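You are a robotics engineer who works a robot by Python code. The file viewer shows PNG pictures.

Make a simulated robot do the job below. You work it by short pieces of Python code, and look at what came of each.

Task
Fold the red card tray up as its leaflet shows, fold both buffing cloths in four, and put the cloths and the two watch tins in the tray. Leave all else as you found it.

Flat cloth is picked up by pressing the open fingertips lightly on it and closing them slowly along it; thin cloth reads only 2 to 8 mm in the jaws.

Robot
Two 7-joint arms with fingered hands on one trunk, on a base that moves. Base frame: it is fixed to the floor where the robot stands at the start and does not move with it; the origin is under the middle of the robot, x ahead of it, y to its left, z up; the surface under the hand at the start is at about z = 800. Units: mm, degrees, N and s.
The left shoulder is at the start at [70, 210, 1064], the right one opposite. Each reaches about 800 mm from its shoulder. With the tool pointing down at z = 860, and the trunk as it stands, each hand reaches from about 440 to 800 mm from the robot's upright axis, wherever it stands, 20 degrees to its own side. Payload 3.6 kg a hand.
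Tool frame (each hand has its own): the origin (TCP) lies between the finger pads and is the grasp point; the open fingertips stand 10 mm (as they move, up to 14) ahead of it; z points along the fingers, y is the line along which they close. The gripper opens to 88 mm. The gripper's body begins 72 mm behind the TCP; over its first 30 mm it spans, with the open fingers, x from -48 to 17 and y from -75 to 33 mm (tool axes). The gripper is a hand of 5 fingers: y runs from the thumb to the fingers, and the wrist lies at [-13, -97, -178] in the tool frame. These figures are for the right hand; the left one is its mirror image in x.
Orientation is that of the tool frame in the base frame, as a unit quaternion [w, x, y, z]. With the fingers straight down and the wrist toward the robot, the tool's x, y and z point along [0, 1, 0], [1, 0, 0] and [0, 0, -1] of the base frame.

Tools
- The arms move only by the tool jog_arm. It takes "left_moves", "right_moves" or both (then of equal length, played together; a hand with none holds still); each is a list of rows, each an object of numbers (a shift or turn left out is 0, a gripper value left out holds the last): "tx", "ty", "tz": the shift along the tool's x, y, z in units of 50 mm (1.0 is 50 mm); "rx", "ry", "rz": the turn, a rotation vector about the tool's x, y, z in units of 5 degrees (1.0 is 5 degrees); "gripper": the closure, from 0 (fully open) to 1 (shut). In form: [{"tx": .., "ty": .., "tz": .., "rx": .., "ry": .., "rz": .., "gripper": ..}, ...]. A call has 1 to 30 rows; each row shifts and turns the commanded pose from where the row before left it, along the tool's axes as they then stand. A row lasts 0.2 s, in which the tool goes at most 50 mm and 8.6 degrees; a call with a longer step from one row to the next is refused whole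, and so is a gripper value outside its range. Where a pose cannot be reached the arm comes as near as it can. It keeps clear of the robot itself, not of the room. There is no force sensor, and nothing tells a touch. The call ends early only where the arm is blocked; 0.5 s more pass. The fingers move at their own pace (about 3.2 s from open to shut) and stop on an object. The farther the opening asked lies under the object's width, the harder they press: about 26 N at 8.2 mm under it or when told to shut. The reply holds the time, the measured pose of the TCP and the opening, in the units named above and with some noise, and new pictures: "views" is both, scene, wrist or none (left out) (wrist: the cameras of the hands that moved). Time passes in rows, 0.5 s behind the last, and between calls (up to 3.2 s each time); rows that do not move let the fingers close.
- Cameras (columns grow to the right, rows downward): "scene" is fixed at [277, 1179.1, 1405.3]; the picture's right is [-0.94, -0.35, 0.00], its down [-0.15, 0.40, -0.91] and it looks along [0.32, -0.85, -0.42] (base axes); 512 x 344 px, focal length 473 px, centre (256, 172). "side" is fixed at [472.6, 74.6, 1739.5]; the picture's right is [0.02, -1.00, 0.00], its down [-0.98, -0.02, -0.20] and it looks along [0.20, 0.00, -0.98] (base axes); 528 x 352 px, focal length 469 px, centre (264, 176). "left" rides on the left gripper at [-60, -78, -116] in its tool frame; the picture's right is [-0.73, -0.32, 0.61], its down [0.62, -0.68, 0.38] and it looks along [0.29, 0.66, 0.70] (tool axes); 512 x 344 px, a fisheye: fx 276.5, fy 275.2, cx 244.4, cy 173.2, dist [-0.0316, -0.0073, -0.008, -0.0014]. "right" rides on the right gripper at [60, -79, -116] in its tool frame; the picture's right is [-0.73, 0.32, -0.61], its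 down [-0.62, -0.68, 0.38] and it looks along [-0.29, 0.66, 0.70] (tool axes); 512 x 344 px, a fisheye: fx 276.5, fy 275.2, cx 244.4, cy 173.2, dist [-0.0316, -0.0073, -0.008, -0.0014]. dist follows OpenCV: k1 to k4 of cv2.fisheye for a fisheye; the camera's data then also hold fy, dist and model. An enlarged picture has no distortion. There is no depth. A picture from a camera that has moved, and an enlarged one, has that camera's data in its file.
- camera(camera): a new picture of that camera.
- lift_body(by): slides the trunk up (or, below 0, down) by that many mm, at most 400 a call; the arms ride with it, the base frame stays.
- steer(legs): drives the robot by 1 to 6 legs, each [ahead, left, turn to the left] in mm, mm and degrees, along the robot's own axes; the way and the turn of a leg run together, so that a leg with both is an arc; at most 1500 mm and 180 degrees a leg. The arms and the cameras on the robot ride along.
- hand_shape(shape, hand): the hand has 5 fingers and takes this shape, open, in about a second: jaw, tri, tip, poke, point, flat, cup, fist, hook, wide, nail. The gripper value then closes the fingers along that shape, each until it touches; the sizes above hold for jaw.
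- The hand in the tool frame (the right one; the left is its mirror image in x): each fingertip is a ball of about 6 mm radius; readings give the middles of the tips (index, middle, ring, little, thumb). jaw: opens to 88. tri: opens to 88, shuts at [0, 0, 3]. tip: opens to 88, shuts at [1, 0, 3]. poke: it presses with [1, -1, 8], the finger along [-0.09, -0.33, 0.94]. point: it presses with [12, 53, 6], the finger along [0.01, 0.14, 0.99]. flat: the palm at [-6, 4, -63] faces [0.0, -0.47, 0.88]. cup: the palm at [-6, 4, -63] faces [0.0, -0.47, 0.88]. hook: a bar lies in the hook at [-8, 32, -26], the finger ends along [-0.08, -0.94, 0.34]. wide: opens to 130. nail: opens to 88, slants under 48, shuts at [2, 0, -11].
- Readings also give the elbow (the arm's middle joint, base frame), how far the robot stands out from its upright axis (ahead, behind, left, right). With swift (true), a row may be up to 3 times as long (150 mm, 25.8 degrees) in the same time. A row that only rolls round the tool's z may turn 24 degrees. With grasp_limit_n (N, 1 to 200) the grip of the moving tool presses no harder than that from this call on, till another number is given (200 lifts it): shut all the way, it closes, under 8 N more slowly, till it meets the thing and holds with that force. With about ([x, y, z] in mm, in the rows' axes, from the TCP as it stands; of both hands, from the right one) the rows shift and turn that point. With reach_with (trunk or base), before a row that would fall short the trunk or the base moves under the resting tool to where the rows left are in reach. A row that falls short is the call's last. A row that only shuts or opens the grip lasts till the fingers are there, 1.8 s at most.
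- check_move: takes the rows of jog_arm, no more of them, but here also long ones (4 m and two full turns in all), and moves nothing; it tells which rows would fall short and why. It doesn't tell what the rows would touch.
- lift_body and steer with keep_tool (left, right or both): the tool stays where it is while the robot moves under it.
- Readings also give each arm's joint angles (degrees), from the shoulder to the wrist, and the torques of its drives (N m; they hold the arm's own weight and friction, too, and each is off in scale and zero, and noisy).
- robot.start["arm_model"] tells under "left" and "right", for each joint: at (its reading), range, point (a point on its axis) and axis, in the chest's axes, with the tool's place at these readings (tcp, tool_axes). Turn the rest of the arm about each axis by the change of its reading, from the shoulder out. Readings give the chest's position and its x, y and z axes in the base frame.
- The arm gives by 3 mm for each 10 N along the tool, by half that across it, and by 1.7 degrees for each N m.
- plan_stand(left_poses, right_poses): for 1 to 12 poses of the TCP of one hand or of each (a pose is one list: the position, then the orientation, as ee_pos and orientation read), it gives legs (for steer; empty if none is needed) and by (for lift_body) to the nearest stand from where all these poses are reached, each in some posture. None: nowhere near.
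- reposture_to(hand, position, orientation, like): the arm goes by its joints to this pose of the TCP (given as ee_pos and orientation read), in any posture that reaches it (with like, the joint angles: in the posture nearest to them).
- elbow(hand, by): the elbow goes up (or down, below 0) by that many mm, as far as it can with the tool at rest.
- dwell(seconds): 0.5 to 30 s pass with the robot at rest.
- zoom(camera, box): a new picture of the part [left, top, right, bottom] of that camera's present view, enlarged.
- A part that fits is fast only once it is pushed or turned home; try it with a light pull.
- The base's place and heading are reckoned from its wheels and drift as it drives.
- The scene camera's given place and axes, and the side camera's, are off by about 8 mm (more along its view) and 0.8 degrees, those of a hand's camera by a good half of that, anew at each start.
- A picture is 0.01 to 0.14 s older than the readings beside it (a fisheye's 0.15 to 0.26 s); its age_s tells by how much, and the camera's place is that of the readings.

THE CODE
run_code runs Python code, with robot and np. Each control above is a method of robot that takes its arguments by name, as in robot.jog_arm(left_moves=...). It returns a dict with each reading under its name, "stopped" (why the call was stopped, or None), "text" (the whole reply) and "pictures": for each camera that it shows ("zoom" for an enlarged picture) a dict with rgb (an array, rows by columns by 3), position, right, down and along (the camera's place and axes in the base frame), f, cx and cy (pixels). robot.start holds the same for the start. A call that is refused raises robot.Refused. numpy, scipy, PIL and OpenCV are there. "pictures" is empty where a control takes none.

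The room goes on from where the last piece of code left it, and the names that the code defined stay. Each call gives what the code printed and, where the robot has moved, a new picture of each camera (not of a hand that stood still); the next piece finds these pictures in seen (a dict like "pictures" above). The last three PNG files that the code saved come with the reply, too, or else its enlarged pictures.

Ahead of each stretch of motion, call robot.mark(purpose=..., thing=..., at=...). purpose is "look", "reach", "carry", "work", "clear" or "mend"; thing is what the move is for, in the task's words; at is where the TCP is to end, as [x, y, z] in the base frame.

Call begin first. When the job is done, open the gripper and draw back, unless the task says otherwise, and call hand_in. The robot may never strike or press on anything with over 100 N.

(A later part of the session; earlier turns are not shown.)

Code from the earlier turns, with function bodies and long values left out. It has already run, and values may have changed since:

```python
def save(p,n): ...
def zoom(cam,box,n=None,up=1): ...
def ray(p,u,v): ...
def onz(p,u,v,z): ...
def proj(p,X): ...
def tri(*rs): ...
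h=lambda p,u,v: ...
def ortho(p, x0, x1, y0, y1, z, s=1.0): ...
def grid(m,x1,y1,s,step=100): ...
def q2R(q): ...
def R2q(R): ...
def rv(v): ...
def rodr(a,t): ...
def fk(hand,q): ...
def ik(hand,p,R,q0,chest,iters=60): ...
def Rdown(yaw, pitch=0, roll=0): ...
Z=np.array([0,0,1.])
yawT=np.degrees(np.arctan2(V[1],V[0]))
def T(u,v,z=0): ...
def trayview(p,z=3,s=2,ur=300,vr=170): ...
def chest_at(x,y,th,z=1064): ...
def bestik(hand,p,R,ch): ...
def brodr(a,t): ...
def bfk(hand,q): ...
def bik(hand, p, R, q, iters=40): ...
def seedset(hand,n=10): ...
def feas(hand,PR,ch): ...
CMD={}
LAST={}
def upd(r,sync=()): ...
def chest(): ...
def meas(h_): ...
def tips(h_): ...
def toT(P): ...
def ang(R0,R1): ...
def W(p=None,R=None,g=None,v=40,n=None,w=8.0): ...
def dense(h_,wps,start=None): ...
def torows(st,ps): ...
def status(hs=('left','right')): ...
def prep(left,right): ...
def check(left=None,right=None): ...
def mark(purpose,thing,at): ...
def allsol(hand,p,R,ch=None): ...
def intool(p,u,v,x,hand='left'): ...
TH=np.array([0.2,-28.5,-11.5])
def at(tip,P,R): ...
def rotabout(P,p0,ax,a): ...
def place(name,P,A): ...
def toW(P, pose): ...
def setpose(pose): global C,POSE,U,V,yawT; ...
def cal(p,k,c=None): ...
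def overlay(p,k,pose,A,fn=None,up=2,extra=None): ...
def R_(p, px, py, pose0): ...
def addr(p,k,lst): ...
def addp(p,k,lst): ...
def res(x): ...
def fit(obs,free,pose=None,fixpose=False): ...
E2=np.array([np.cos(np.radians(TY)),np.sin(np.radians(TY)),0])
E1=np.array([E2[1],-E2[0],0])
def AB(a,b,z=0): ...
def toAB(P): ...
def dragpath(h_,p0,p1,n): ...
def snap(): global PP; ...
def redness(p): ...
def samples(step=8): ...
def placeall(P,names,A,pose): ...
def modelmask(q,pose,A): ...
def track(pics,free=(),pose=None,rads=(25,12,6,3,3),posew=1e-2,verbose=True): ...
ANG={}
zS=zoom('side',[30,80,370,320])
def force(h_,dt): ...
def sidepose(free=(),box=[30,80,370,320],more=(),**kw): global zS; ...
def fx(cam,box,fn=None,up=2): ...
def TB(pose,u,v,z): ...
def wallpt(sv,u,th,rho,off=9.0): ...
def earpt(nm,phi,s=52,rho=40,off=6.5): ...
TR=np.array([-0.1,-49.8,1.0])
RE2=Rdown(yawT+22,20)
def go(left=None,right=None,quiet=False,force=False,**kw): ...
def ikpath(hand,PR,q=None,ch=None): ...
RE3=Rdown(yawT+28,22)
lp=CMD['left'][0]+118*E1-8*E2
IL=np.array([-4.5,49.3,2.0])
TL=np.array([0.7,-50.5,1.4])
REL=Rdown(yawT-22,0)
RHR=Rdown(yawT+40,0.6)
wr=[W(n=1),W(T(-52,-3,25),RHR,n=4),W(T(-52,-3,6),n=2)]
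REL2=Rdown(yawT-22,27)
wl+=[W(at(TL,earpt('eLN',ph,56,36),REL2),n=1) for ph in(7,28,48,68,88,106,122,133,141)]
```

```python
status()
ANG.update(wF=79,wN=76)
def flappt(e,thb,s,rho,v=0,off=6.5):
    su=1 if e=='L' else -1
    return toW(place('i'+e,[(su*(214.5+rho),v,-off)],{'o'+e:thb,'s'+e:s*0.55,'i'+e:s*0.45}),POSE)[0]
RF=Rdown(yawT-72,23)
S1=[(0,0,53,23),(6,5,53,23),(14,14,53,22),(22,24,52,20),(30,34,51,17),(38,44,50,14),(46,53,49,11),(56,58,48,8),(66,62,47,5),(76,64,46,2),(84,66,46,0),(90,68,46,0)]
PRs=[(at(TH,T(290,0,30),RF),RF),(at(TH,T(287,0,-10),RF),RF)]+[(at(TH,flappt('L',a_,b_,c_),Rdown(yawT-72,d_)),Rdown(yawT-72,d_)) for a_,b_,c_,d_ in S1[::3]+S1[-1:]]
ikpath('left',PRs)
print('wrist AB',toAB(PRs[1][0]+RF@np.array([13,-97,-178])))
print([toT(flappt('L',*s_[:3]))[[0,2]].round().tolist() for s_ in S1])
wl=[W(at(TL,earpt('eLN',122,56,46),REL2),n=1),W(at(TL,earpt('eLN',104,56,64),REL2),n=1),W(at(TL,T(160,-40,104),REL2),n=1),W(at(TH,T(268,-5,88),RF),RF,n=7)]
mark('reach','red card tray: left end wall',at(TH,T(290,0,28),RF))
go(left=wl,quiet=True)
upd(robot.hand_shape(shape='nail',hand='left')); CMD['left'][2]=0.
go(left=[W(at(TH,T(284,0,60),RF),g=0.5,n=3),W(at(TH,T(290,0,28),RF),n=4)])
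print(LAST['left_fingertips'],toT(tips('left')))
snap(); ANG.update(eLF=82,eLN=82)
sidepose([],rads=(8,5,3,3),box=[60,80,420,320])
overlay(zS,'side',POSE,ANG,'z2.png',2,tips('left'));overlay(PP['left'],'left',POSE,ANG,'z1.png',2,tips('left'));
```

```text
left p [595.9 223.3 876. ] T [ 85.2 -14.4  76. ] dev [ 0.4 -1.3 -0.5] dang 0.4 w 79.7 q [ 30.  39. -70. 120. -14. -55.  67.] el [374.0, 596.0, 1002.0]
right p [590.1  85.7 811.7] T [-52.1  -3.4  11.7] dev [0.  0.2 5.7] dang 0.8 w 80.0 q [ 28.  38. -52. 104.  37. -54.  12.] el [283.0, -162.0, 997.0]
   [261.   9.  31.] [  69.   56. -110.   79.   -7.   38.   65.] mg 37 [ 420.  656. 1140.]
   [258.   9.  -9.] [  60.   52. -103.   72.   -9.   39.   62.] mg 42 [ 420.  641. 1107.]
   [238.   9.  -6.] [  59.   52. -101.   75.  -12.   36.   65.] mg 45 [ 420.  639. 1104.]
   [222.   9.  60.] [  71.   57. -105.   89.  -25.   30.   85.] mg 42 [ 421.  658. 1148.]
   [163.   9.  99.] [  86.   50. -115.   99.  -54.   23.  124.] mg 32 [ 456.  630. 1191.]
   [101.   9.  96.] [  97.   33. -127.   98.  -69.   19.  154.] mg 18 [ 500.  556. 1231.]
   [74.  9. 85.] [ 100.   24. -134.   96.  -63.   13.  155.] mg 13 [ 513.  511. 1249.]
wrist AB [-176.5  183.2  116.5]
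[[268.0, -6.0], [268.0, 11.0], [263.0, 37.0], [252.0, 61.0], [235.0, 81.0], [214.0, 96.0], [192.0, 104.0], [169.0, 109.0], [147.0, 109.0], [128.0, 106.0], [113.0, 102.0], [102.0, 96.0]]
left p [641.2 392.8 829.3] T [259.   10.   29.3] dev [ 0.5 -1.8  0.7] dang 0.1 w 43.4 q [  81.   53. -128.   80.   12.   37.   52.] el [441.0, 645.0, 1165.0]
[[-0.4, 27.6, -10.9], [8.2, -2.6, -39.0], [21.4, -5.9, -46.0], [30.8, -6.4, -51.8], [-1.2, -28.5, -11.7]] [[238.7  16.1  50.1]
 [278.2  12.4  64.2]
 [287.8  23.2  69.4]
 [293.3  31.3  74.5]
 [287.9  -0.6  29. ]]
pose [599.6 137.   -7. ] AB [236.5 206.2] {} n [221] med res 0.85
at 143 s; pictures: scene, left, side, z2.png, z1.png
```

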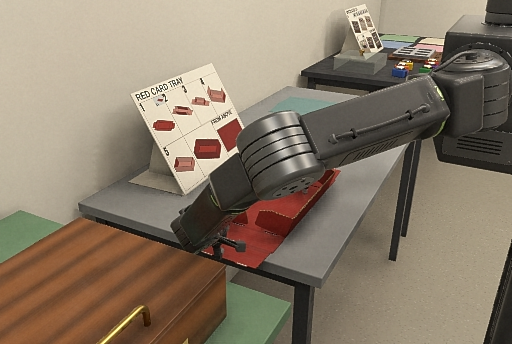

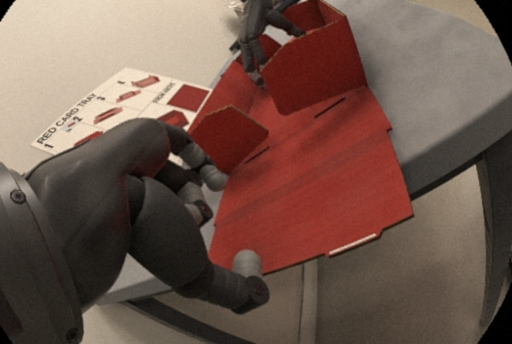

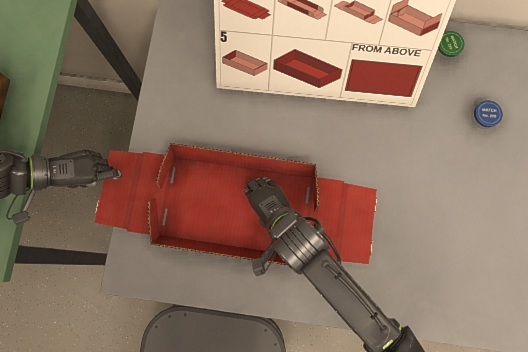

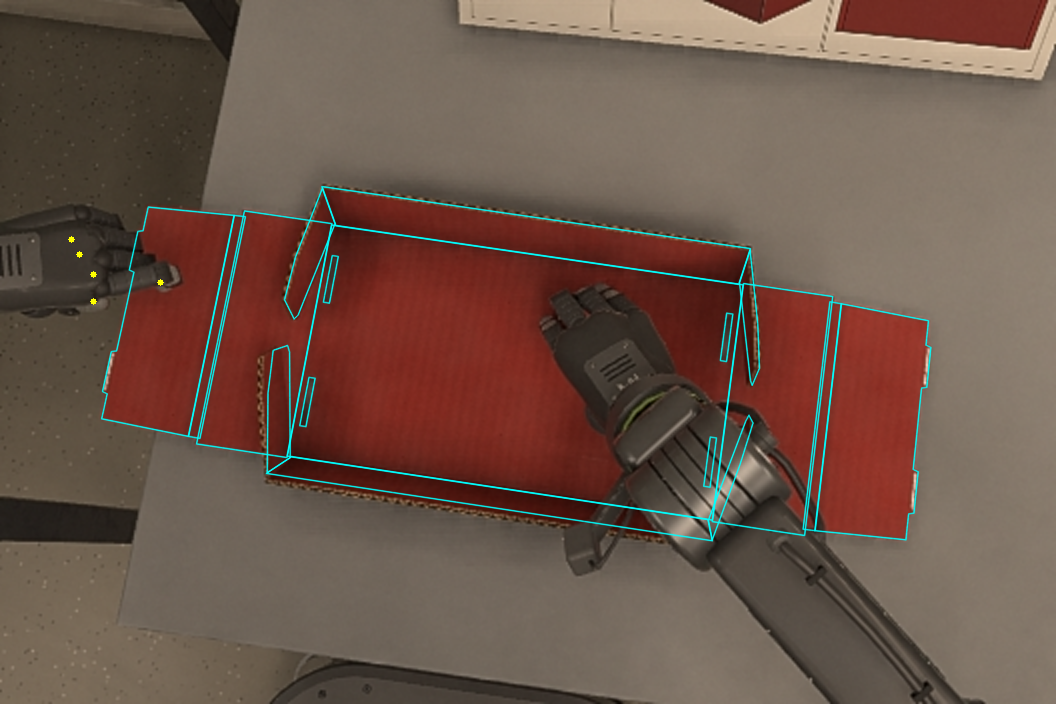

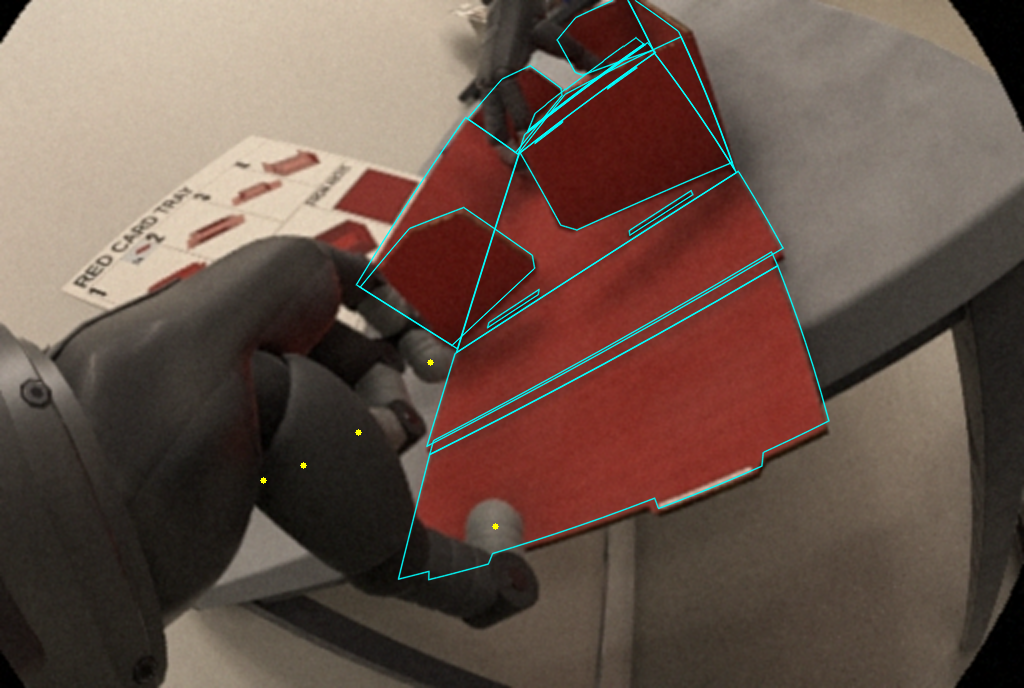

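```python
ANG.update(wN=72,eLN=77)
pl,Rl=meas('left'); wc=pl+Rl@np.array([13,-97,-178]); print(toAB(wc))
zc=fx('scene',[150,150,280,280]); cp,cR=chest(); _,_,Ps,As=fk('left',LAST['left_joint angles']); print('j6 axis',cR@As[5],'j7',cR@As[6])
ex=np.array([wc,wc-[0,0,40],wc-[0,0,50],wc-[0,0,60]])
overlay(zc,'scene',POSE,ANG,'z1.png',2,ex)
zd=fx('side',[0,120,130,240]); overlay(zd,'side',POSE,ANG,'z2.png',2,ex[:1]); print(zd['f']*2/np.linalg.norm(wc-zd['position']))
S1w=[W(at(TH,T(286,0,-10),RF),n=2),W(at(TH,T(268,0,-9),RF),n=2)]+[W(at(TH,flappt('L',a_,b_,c_),Rdown(yawT-72,d_)),Rdown(yawT-72,d_),n=1) for a_,b_,c_,d_ in S1[1:]]
RP=Rdown(yawT-90,0)
check(left=S1w+[W(T(150,0,170),RP),W(T(290,0,130),RP),W(T(150,0,100),RP),W(T(141,0,30),RP)]);
allsol('left',T(141,0,30),RP)
```

```text
[-177.8  184.2  155.4]
j6 axis [-0.7  0.3 -0.7] j7 [-0.2  0.9  0.5]
2.9647107156646113
28 rows; every row is in reach
left fingertips at the last pose, as now bent (base frame): [[613.0, 247.0, 841.0], [625.0, 277.0, 869.0], [638.0, 278.0, 876.0], [648.0, 278.0, 882.0], [620.0, 304.0, 841.0]]
   [  78.   37. -112.   86.  -59.   36.  115.] mg 35 [ 487.  573. 1154.]
   [-65. 146.  25. 108.  -0.  16.  73.] mg -114 [ 481.  571. 1304.]
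   [169. 109. 136. 127. 163.  12. 171.] mg -430 [ 246.  721. 1094.]
   [ 62.  39. -87.  86. 101. -49. -57.] mg 32 [ 461.  584. 1098.]
   [ 63.  39. -88.  86. 102. -49. -58.] mg 32 [ 462.  584. 1100.]
   [  72.   39. -102.   86.  112.  -41.  -61.] mg 40 [ 477.  580. 1131.]
   [ 61.  39. -86.  86. 100. -50. -57.] mg 31 [ 460.  584. 1096.]
   [ 62.  39. -86.  86. -79.  50. 123.] mg 31 [ 460.  584. 1097.]
   [ 68.  39. -96.  86. -73.  45. 121.] mg 36 [ 471.  582. 1118.]
   [169. 109. 136. 128. 163.  12. 171.] mg -430 [ 246.  721. 1094.]
at 147 s; pictures: scene, side, z1.png, z2.png
```

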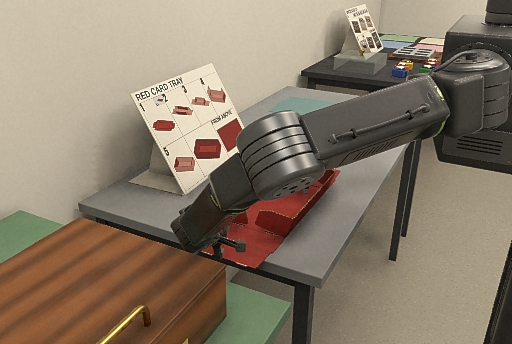

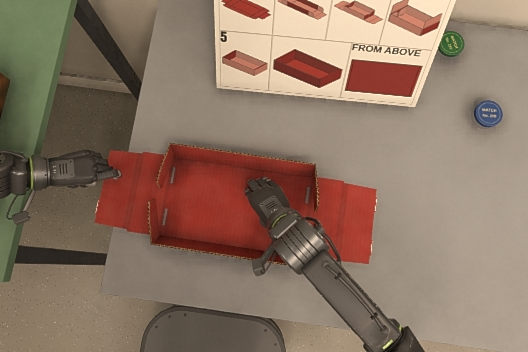

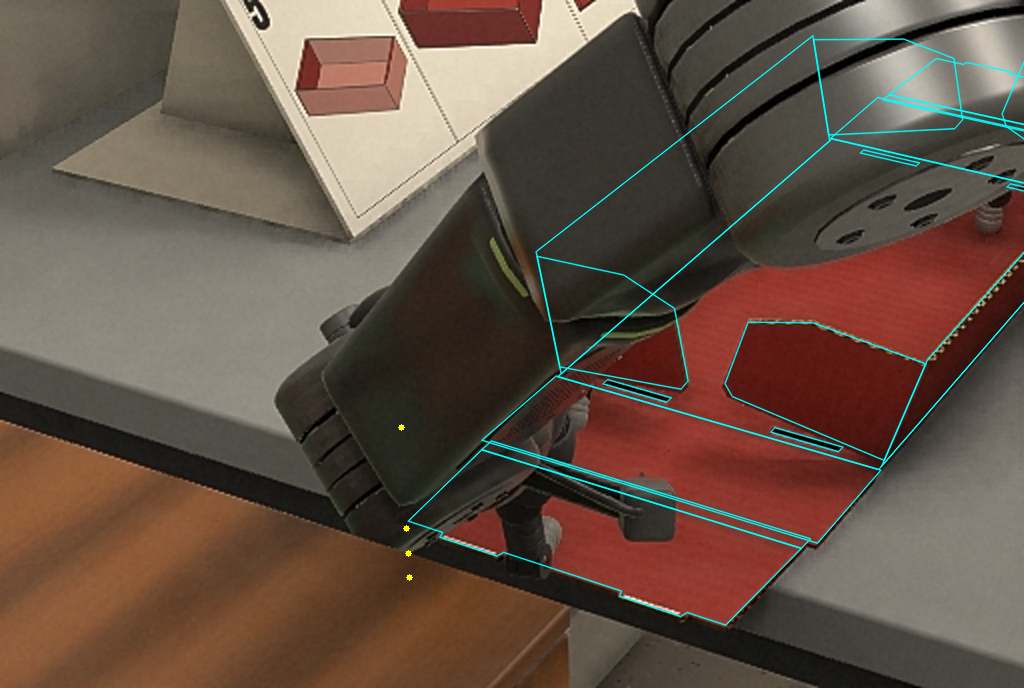

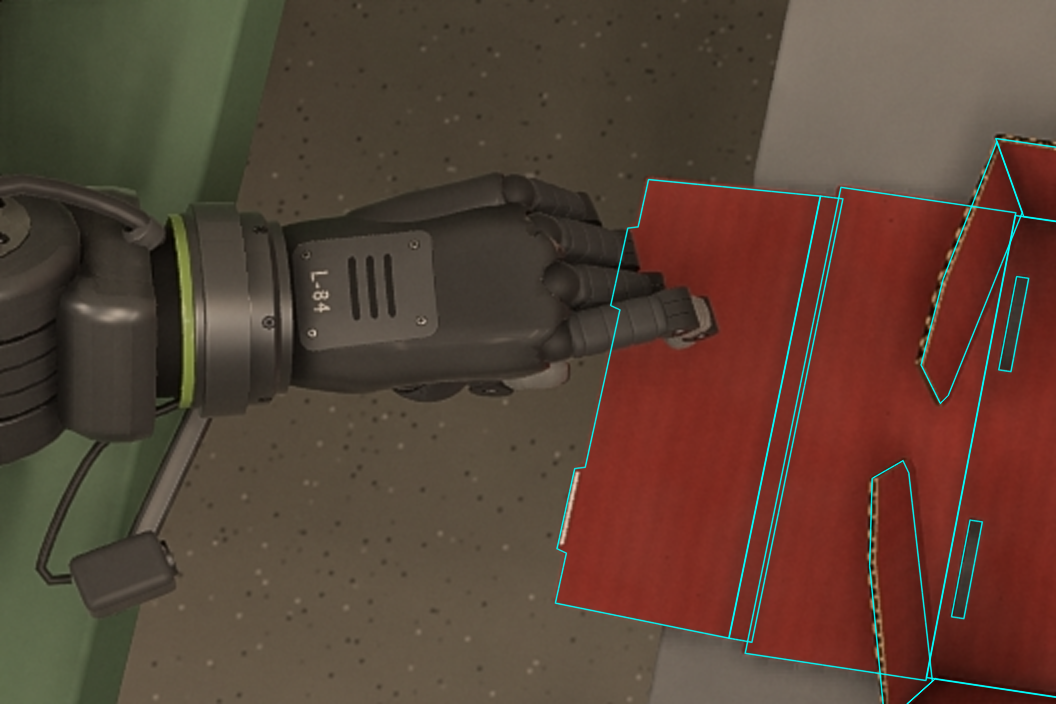

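```python
RF=Rdown(yawT-72,21)
S1w=[W(at(TH,T(287,0,5),RF),RF,n=1),W(at(TH,T(284,0,-9.5),RF),n=1),W(at(TH,T(269,0,-8.5),RF),n=2)]+[W(at(TH,flappt('L',a_,b_,c_),Rdown(yawT-72,min(d_,21))),Rdown(yawT-72,min(d_,21)),n=1) for a_,b_,c_,d_ in S1[1:]]
mark('work','red card tray: left end wall',S1w[-1]['p'])
go(left=S1w)
print(LAST['left_fingertips'],toT(tips('left')))
snap(); ANG.update(oL=88,sL=37,iL=31,eLF=88,eLN=88)
sidepose([],rads=(8,5,3,3),box=[60,80,420,320])
overlay(zS,'side',POSE,ANG,'z2.png',2,tips('left'));overlay(PP['left'],'left',POSE,ANG,'z1.png',2,tips('left'));overlay(PP['right'],'right',POSE,ANG,'z3.png',2,tips('left'));
```

```text
left p [617.4 208.1 885.3] T [72.8  9.1 85.3] dev [ 0.2 -1.7  0.4] dang 0.6 w 43.4 q [ 108.   16. -147.   96.   -4.    6.  106.] el [517.0, 472.0, 1286.0]
[[-0.4, 27.6, -10.9], [8.2, -2.6, -39.0], [21.2, -6.8, -47.3], [31.1, -7.0, -51.3], [-0.8, -26.5, -11.6]] [[ 46.2  17.   96. ]
 [ 77.4  16.1 124.3]
 [ 85.3  27.2 132.7]
 [ 88.4  36.6 136.7]
 [ 97.7   0.3  97.1]]
pose [598.7 136.6  -6.7] AB [237.  205.4] {} n [111] med res 0.44
at 152 s; pictures: scene, left, side, z2.png, z1.png, z3.png
```

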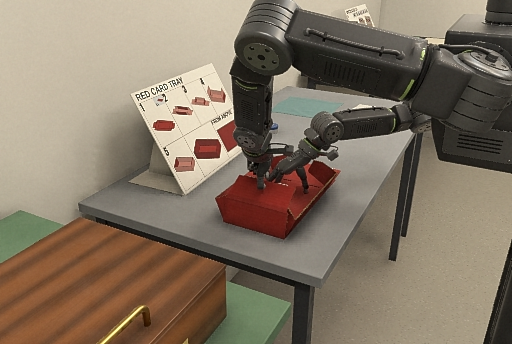

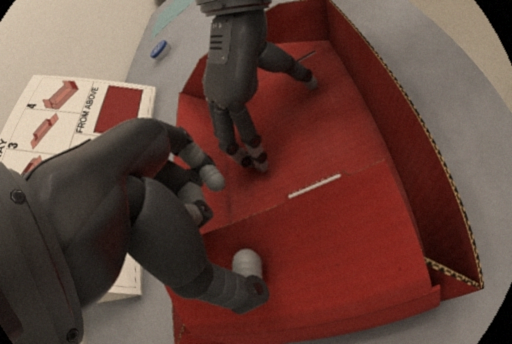

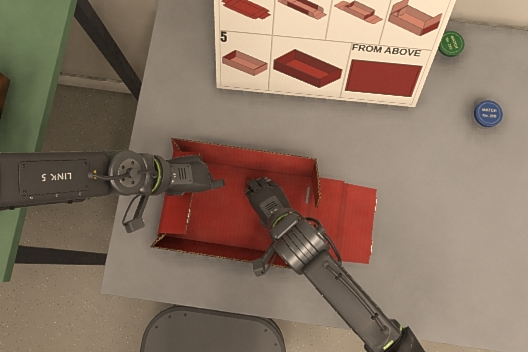

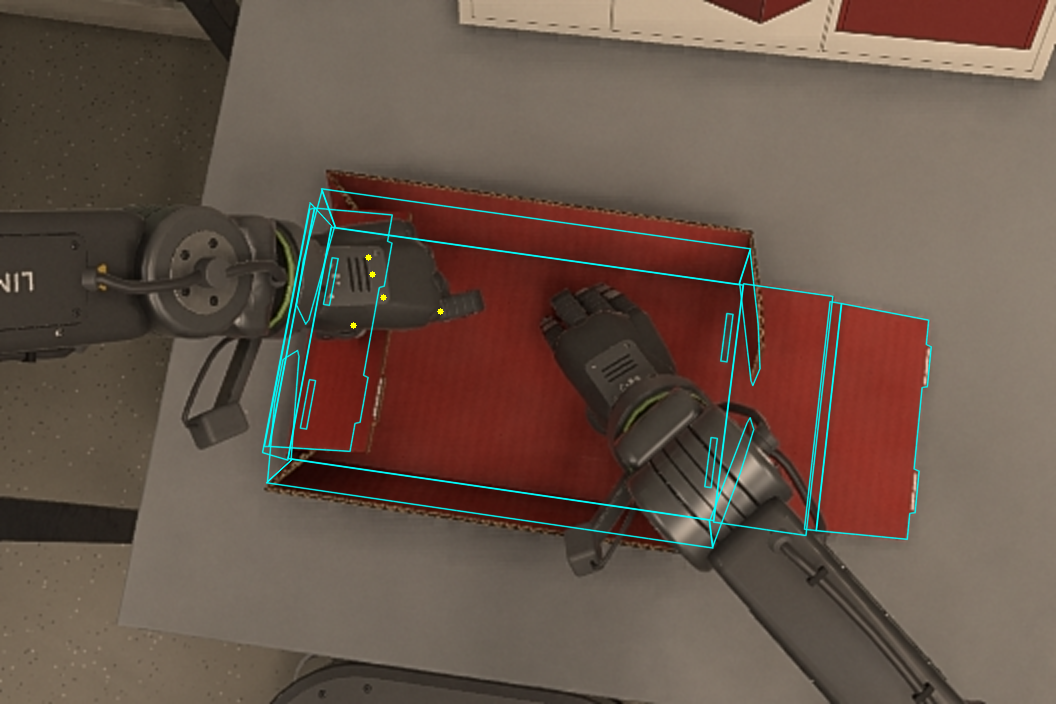

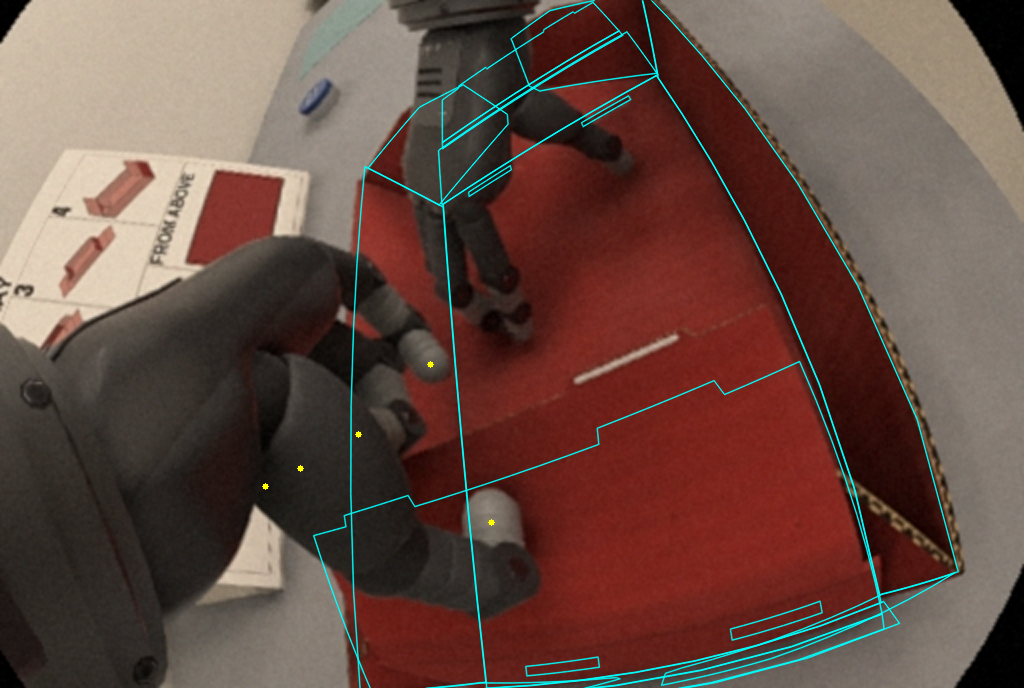

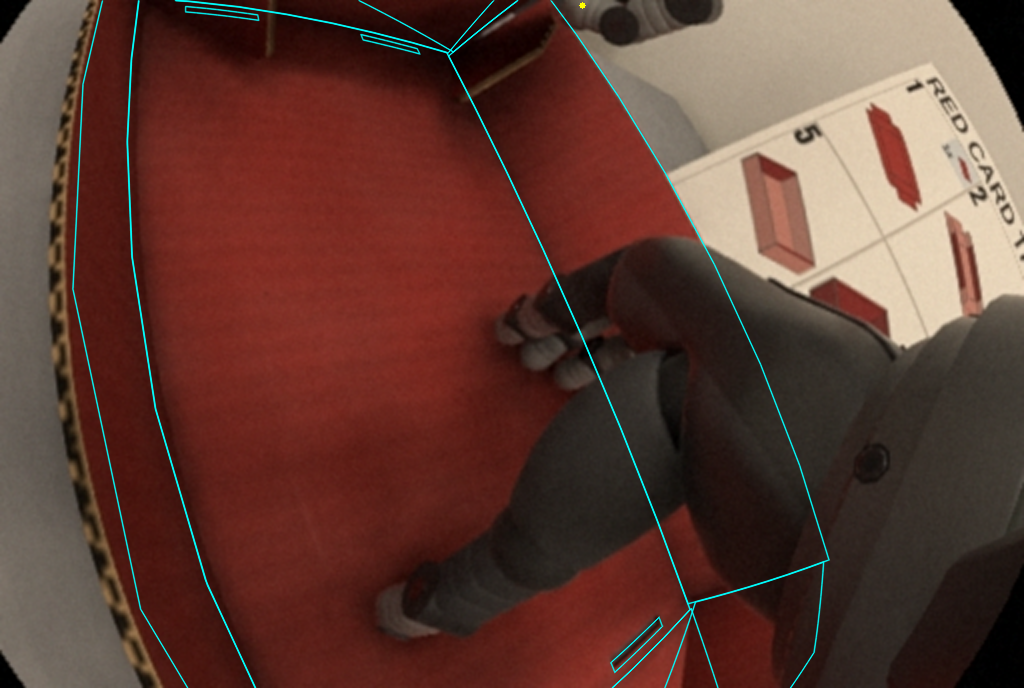

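```python
za=fx('right',[60,0,320,110],'z1.png'); zb=fx('scene',[205,150,325,250],'z2.png'); zd=fx('left',[300,130,512,344],'z3.png')
```

```text
at 155 s; pictures: z1.png, z2.png, z3.png
```

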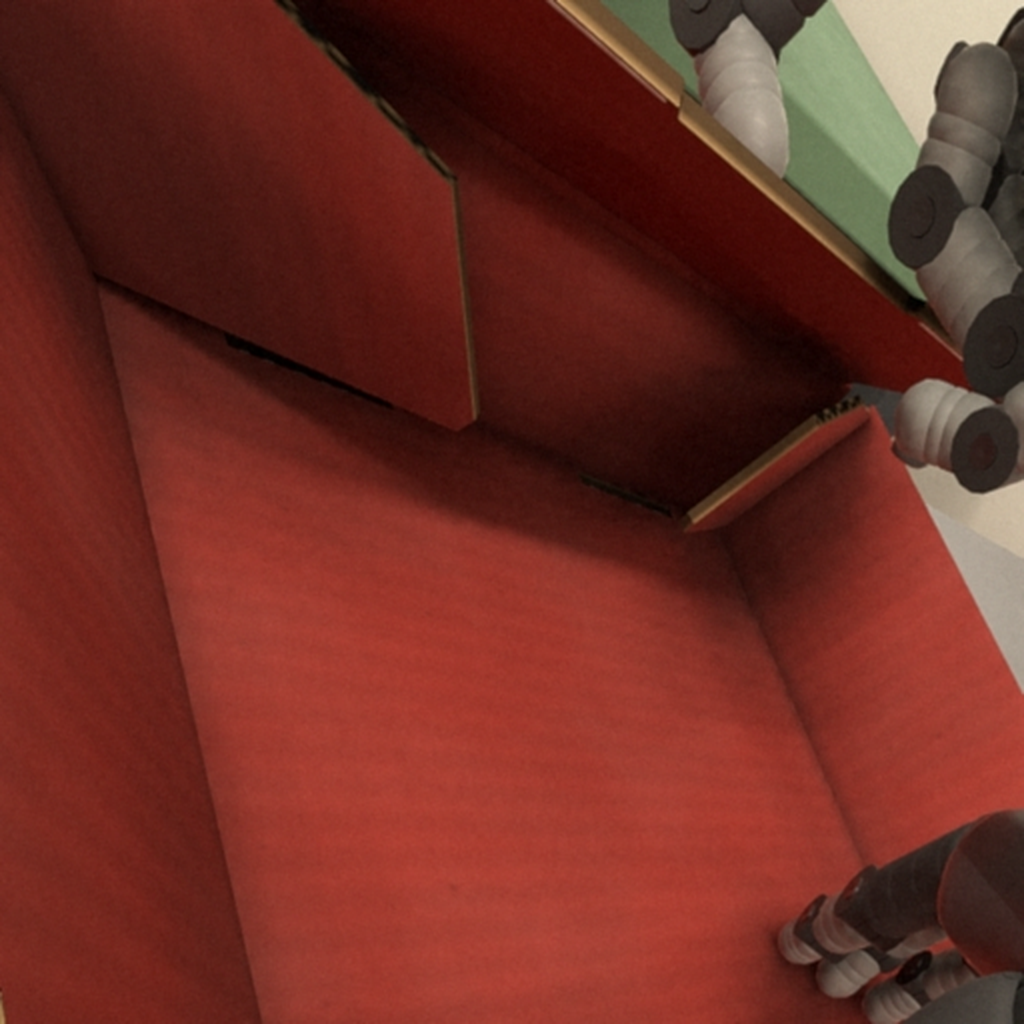

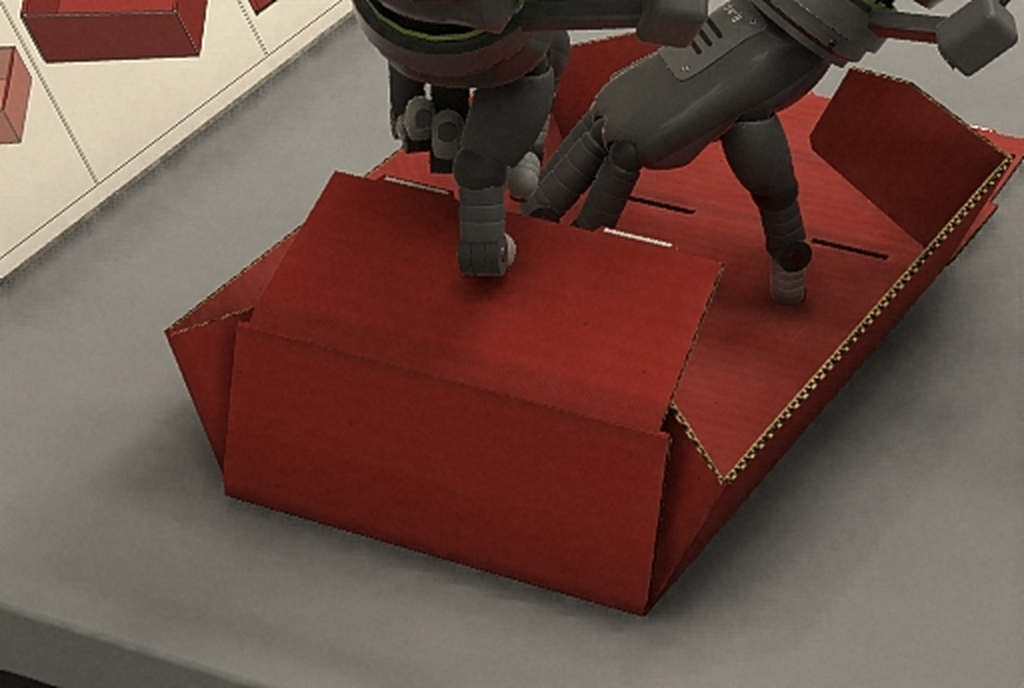

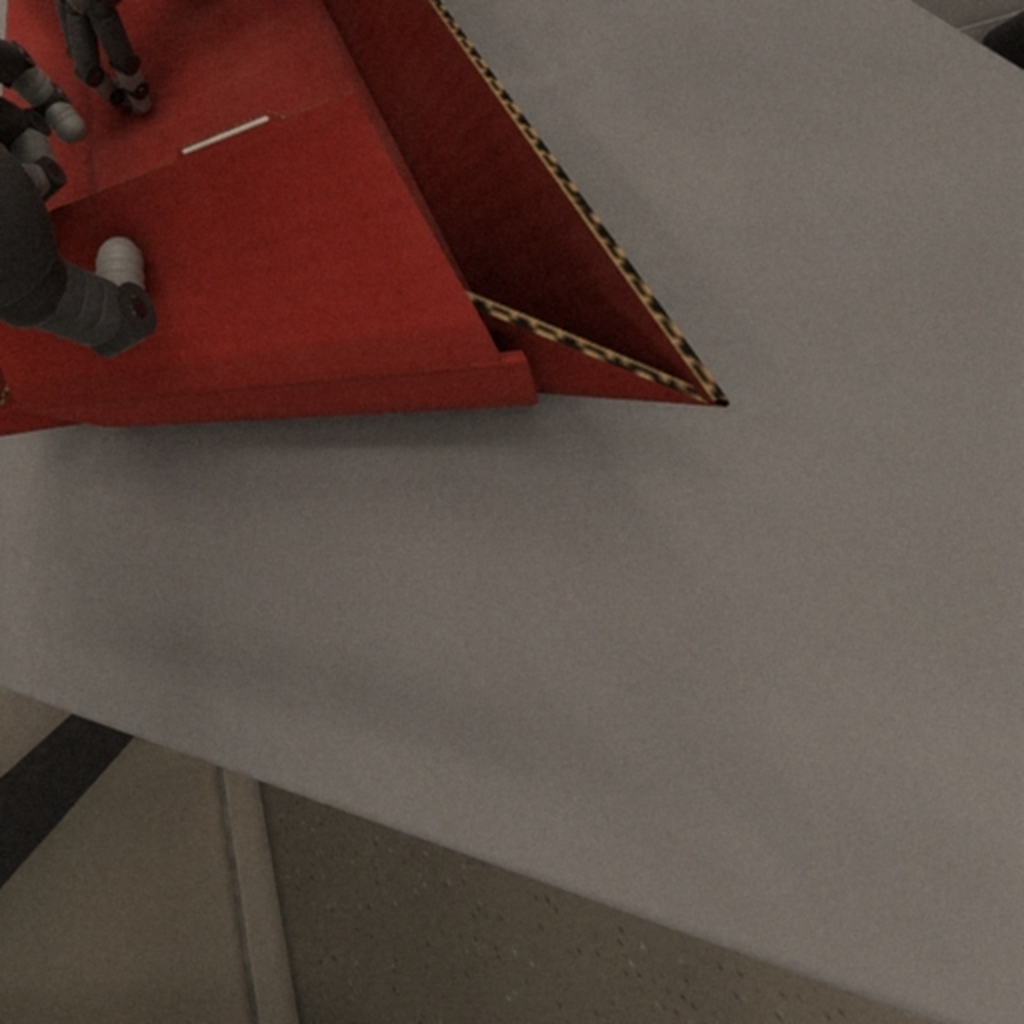

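```python
ob=[(zb,'scene','oL',(146,82.5,0),(225,494)),(zb,'scene','oL',(146,-82.5,0),(645,614)),(zb,'scene','oL',(208,82.5,0),(238,322)),(zb,'scene','oL',(208,-82.5,0),(668,435)),
(zb,'scene','iL',(275.5,75.3,0),(334,172)),(zb,'scene','iL',(275.5,-75.3,0),(722,264)),(zb,'scene','wF',(142.5,143.5,0),(166,332)),(zb,'scene','wN',(142.5,-143.5,1.5),(724,483)),
(za,'right','eLN',(219,-125.5,3),(454,179)),(za,'right','eLN',(214,-85,3),(458,430)),(za,'right','eLF',(219,90,1.5),(690,522)),(za,'right','eLF',(219,125.5,1.5),(815,420)),
(za,'right','iL',(275.5,-28,3),(679,118)),(zd,'left','iL',(275.5,-75.3,0),(358,95)),(zd,'left','oL',(208,-82.5,0),(523,352)),(zd,'left','oL',(146,-82.5,0),(538,405)),(zd,'left','wN',(142.5,-143.5,0),(729,403))]
ANG.update(oL=98,eLF=125,eLN=120,wF=65,wN=69)
fit(ob,['oL','sL','iL','eLF','eLN','wF','wN'])
overlay(zb,'scene',POSE,ANG,'z2.png',2,tips('left'));overlay(za,'right',POSE,ANG,'z1.png',2,tips('left'));
```

```text
pose [600.2 137.1  -6.9] {'oL': 104.8, 'sL': -17.0, 'iL': 64.5, 'eLF': 130.4, 'eLN': 126.2, 'wF': 68.6, 'wN': 67.0} res [2.4 0.9 0.5 0.4 0.2 0.6 0.9 1.3 1.1 1.6 1.1 1.4 1.2 1.1 0.6 1.7 1.1]
at 155 s; pictures: z2.png, z1.png
```

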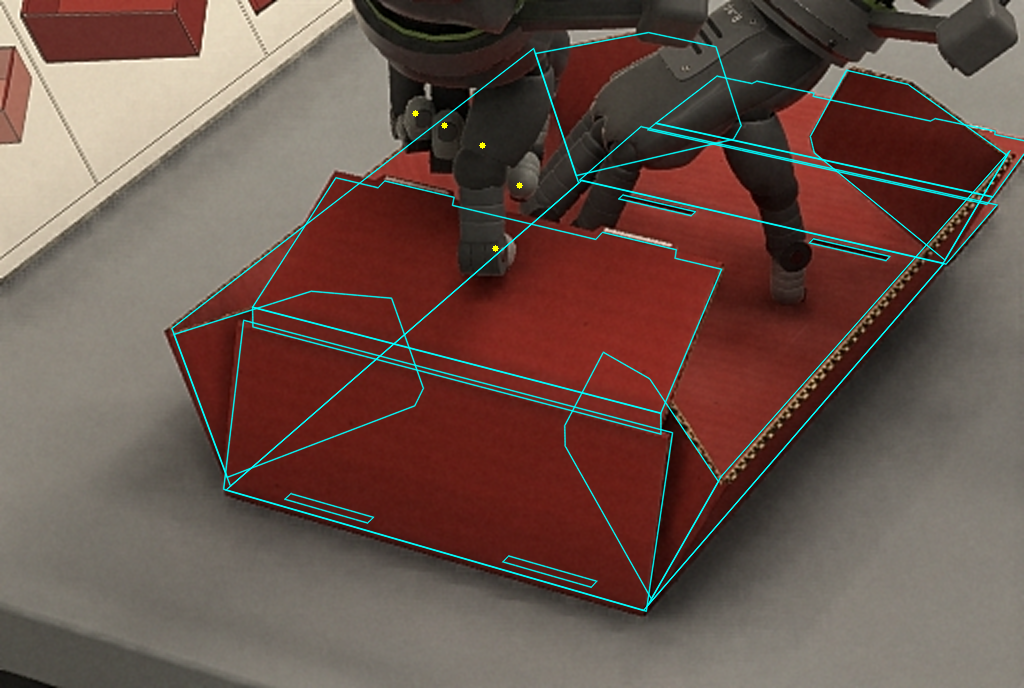

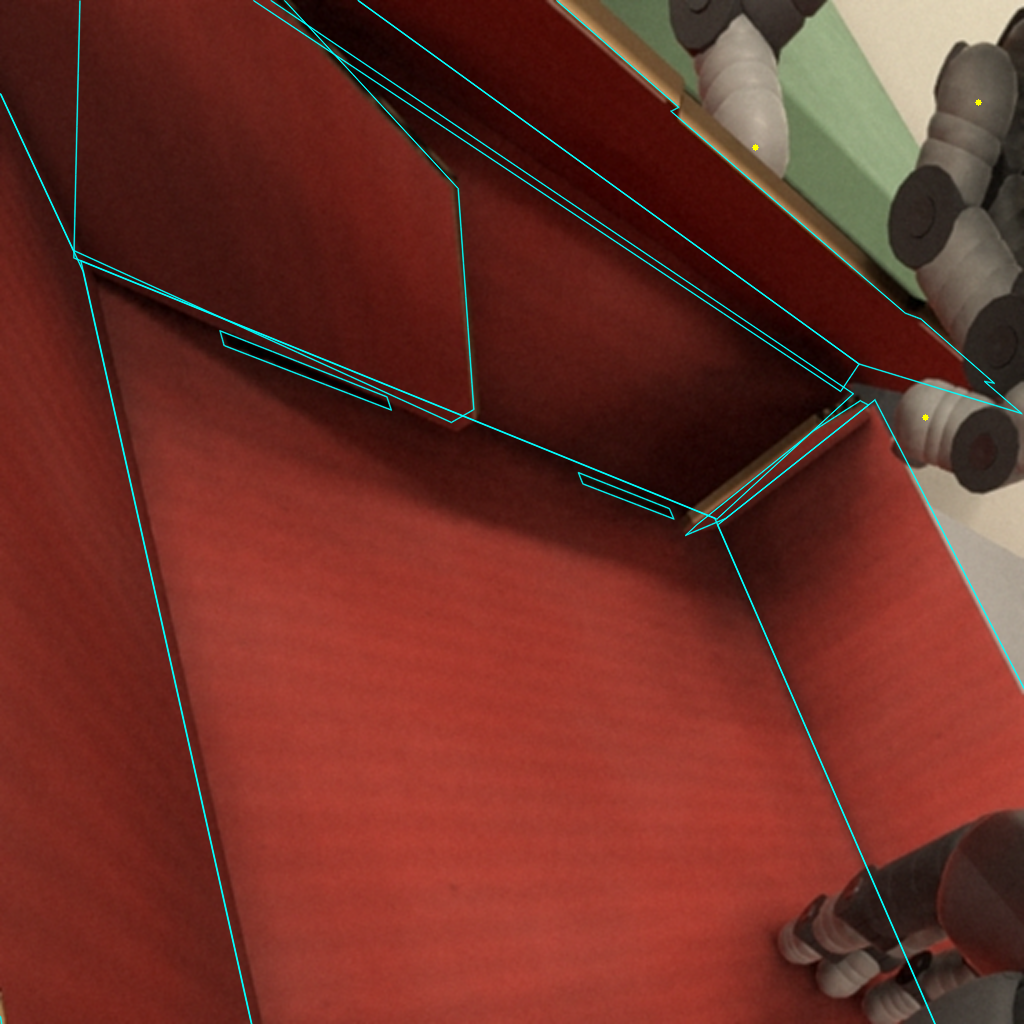

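```python
R_l=Rdown(yawT-72,0)
wl=[W(at(TH,flappt('L',a_,b_,38),R_l),R_l,n=1) for a_,b_ in[(92,48),(80,50),(78,66),(80,84),(82,99)]]
print([toT(w['p']+R_l@TH).round().tolist() for w in wl])
mark('work','red card tray: left end wall',wl[-1]['p'])
go(left=wl)
print(LAST['left_fingertips'],toT(tips('left')))
snap(); ANG.update(oL=85,sL=50,iL=45,eLF=92,eLN=92,wF=86,wN=86)
za=fx('right',[60,0,320,110],'z1.png'); zb=fx('scene',[205,150,325,250],'z2.png');overlay(zb,'scene',POSE,ANG,'z3.png',2,tips('left'));
```

```text
[[117.0, 0.0, 103.0], [137.0, -0.0, 106.0], [130.0, -0.0, 100.0], [117.0, -0.0, 89.0], [110.0, 0.0, 78.0]]
left p [619.8 217.7 871.7] T [82.3  9.8 71.7] dev [ 1.1 -0.7  5.4] dang 0.6 w 44.3 q [ 105.   18. -146.   95.  -11.    6.  109.] el [518.0, 482.0, 1271.0]
[[-0.4, 27.6, -10.9], [8.2, -2.6, -39.0], [20.8, -6.2, -45.9], [31.1, -7.0, -51.3], [1.7, -29.3, -12.2]] [[ 55.8  17.7  82.4]
 [ 87.   16.7 110.8]
 [ 94.2  27.5 117.8]
 [ 98.   37.1 123.2]
 [110.7   2.5  84.1]]
at 159 s; pictures: scene, left, side, z1.png, z2.png, z3.png
```

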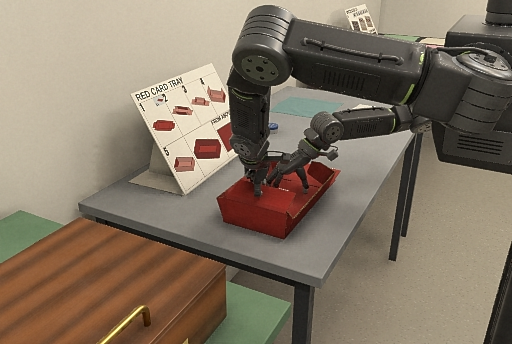

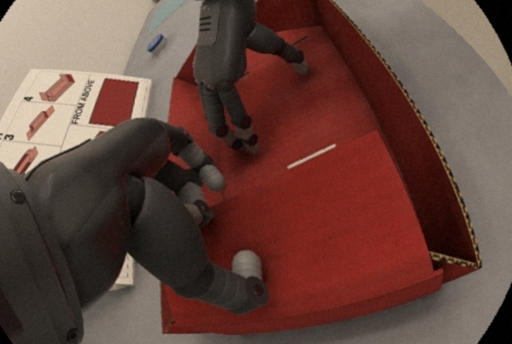

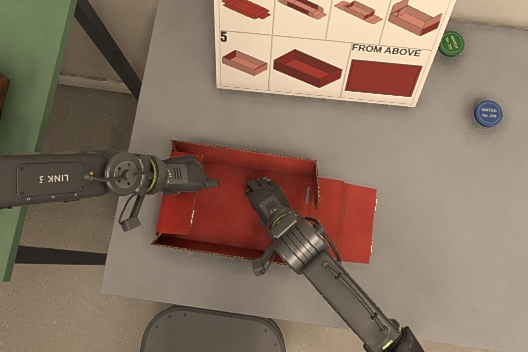

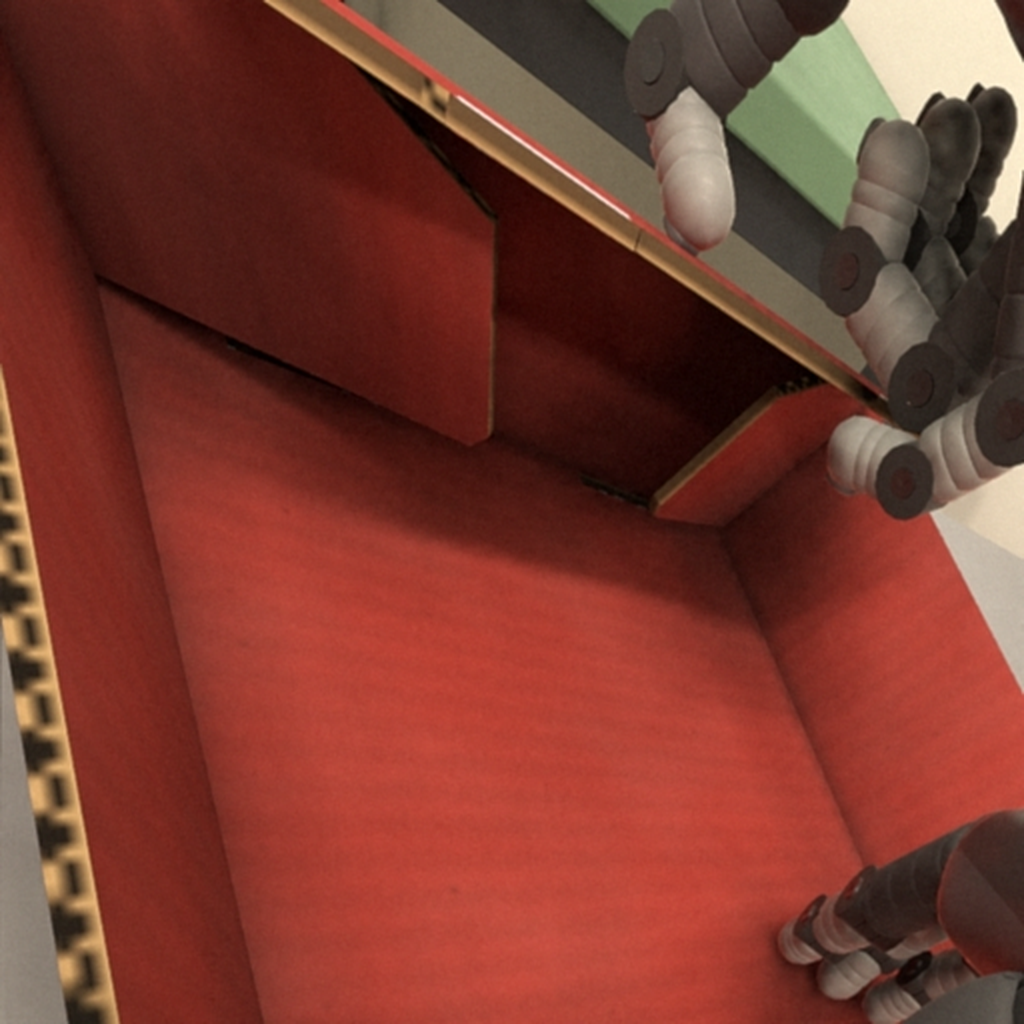

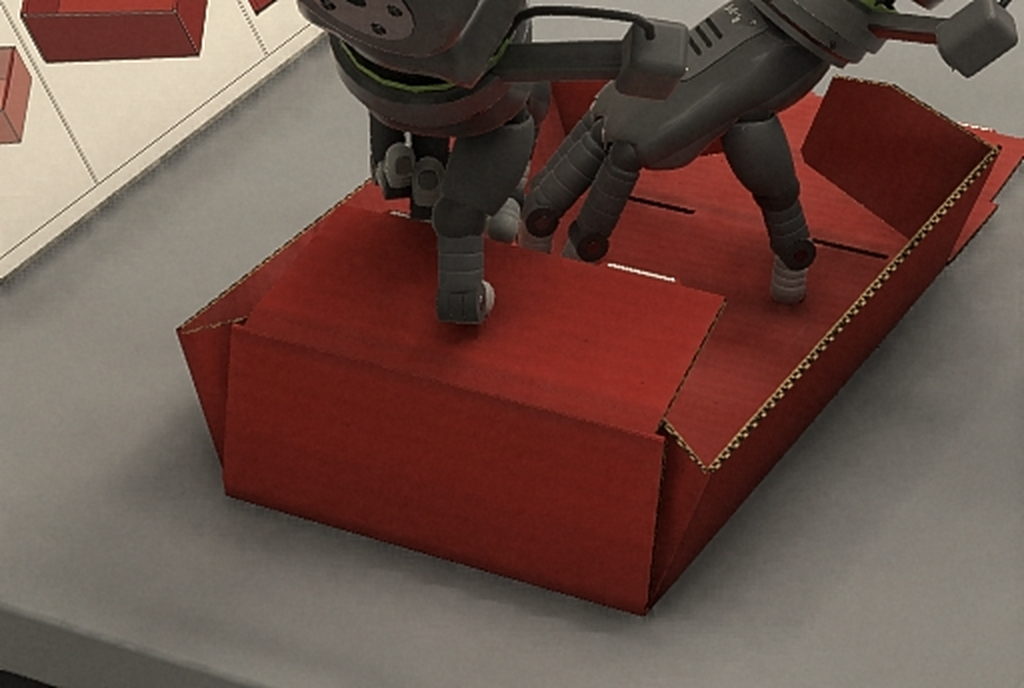

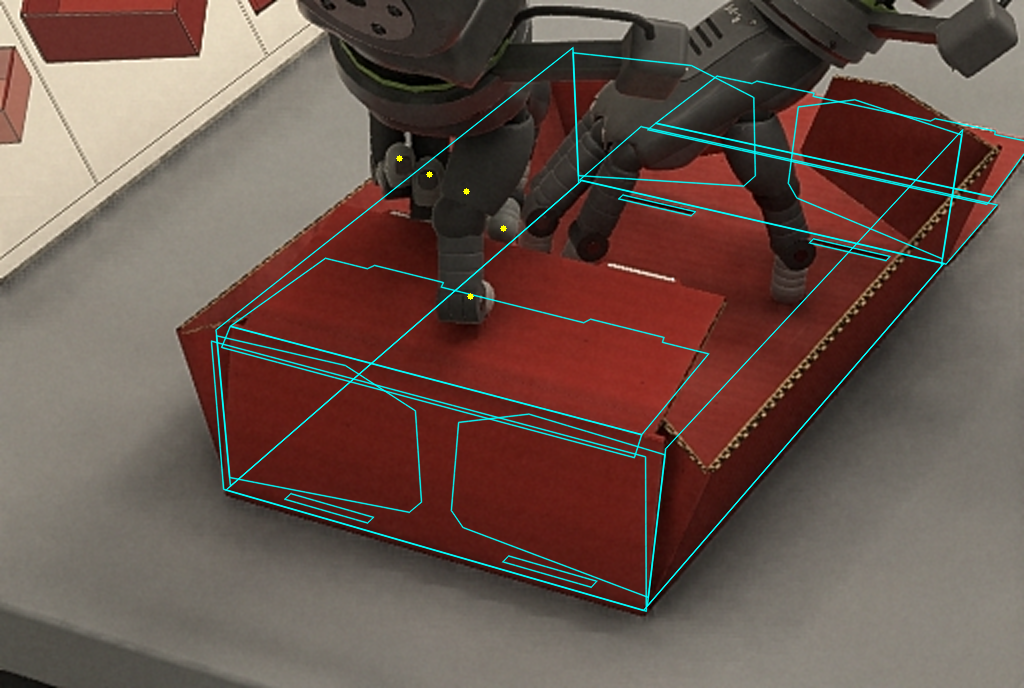

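```python
wl=[W(at(TH,flappt('L',a_,b_,c_),R_l),R_l,n=1) for a_,b_,c_ in[(92,52,32),(78,40,40),(64,27,46),(50,14,52)]]
RP=Rdown(yawT-90,8)
wl+=[W(T(205,0,140),Rdown(yawT-80,4),n=1),W(T(235,-9,165),RP,n=2)]
mark('reach','red card tray: left inner wall',T(285,-9,135))
go(left=wl,quiet=True)
upd(robot.hand_shape(shape='jaw',hand='left')); CMD['left'][2]=0.
go(left=[W(T(275,-9,150),n=2),W(T(288,-9,132),n=1)])
print(LAST['left_fingertips'],toT(tips('left')))
snap(); ANG.update(oL=52,sL=8,iL=7,eLF=82,eLN=82,wF=72,wN=72)
zb=fx('scene',[180,150,330,270]); sidepose(['oL','iL','wF','wN'],more=[(zb,'scene')],box=[60,80,420,320],rads=(12,8,5,3,3))
overlay(zb,'scene',POSE,ANG,'z3.png',2,tips('left'));overlay(zS,'side',POSE,ANG,'z2.png',2,tips('left'));
```

```text
left p [625.9 422.4 932.3] T [286.3  -8.6 132.3] dev [ 0.2 -1.8  0.3] dang 0.2 w 81.5 q [  99.   59. -125.   91.  -33.   51.   88.] el [424.0, 668.0, 1228.0]
[[-5.4, 47.8, 3.4], [10.0, 50.5, 2.4], [23.1, 50.0, 2.3], [34.8, 44.9, -15.3], [0.1, -49.9, 1.2]] [[238.5 -14.  135.4]
 [235.9   1.4 136.8]
 [236.4  14.5 136.8]
 [243.9  26.2 153.6]
 [335.6  -8.5 124.3]]
pose [600.2 136.2  -6.9] AB [237.2 206.9] {'oL': 47.9, 'iL': 22.8, 'wF': 74.9, 'wN': 74.1} n [214, 183] med res 0.41
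at 166 s; pictures: scene, left, side, z3.png, z2.png
```

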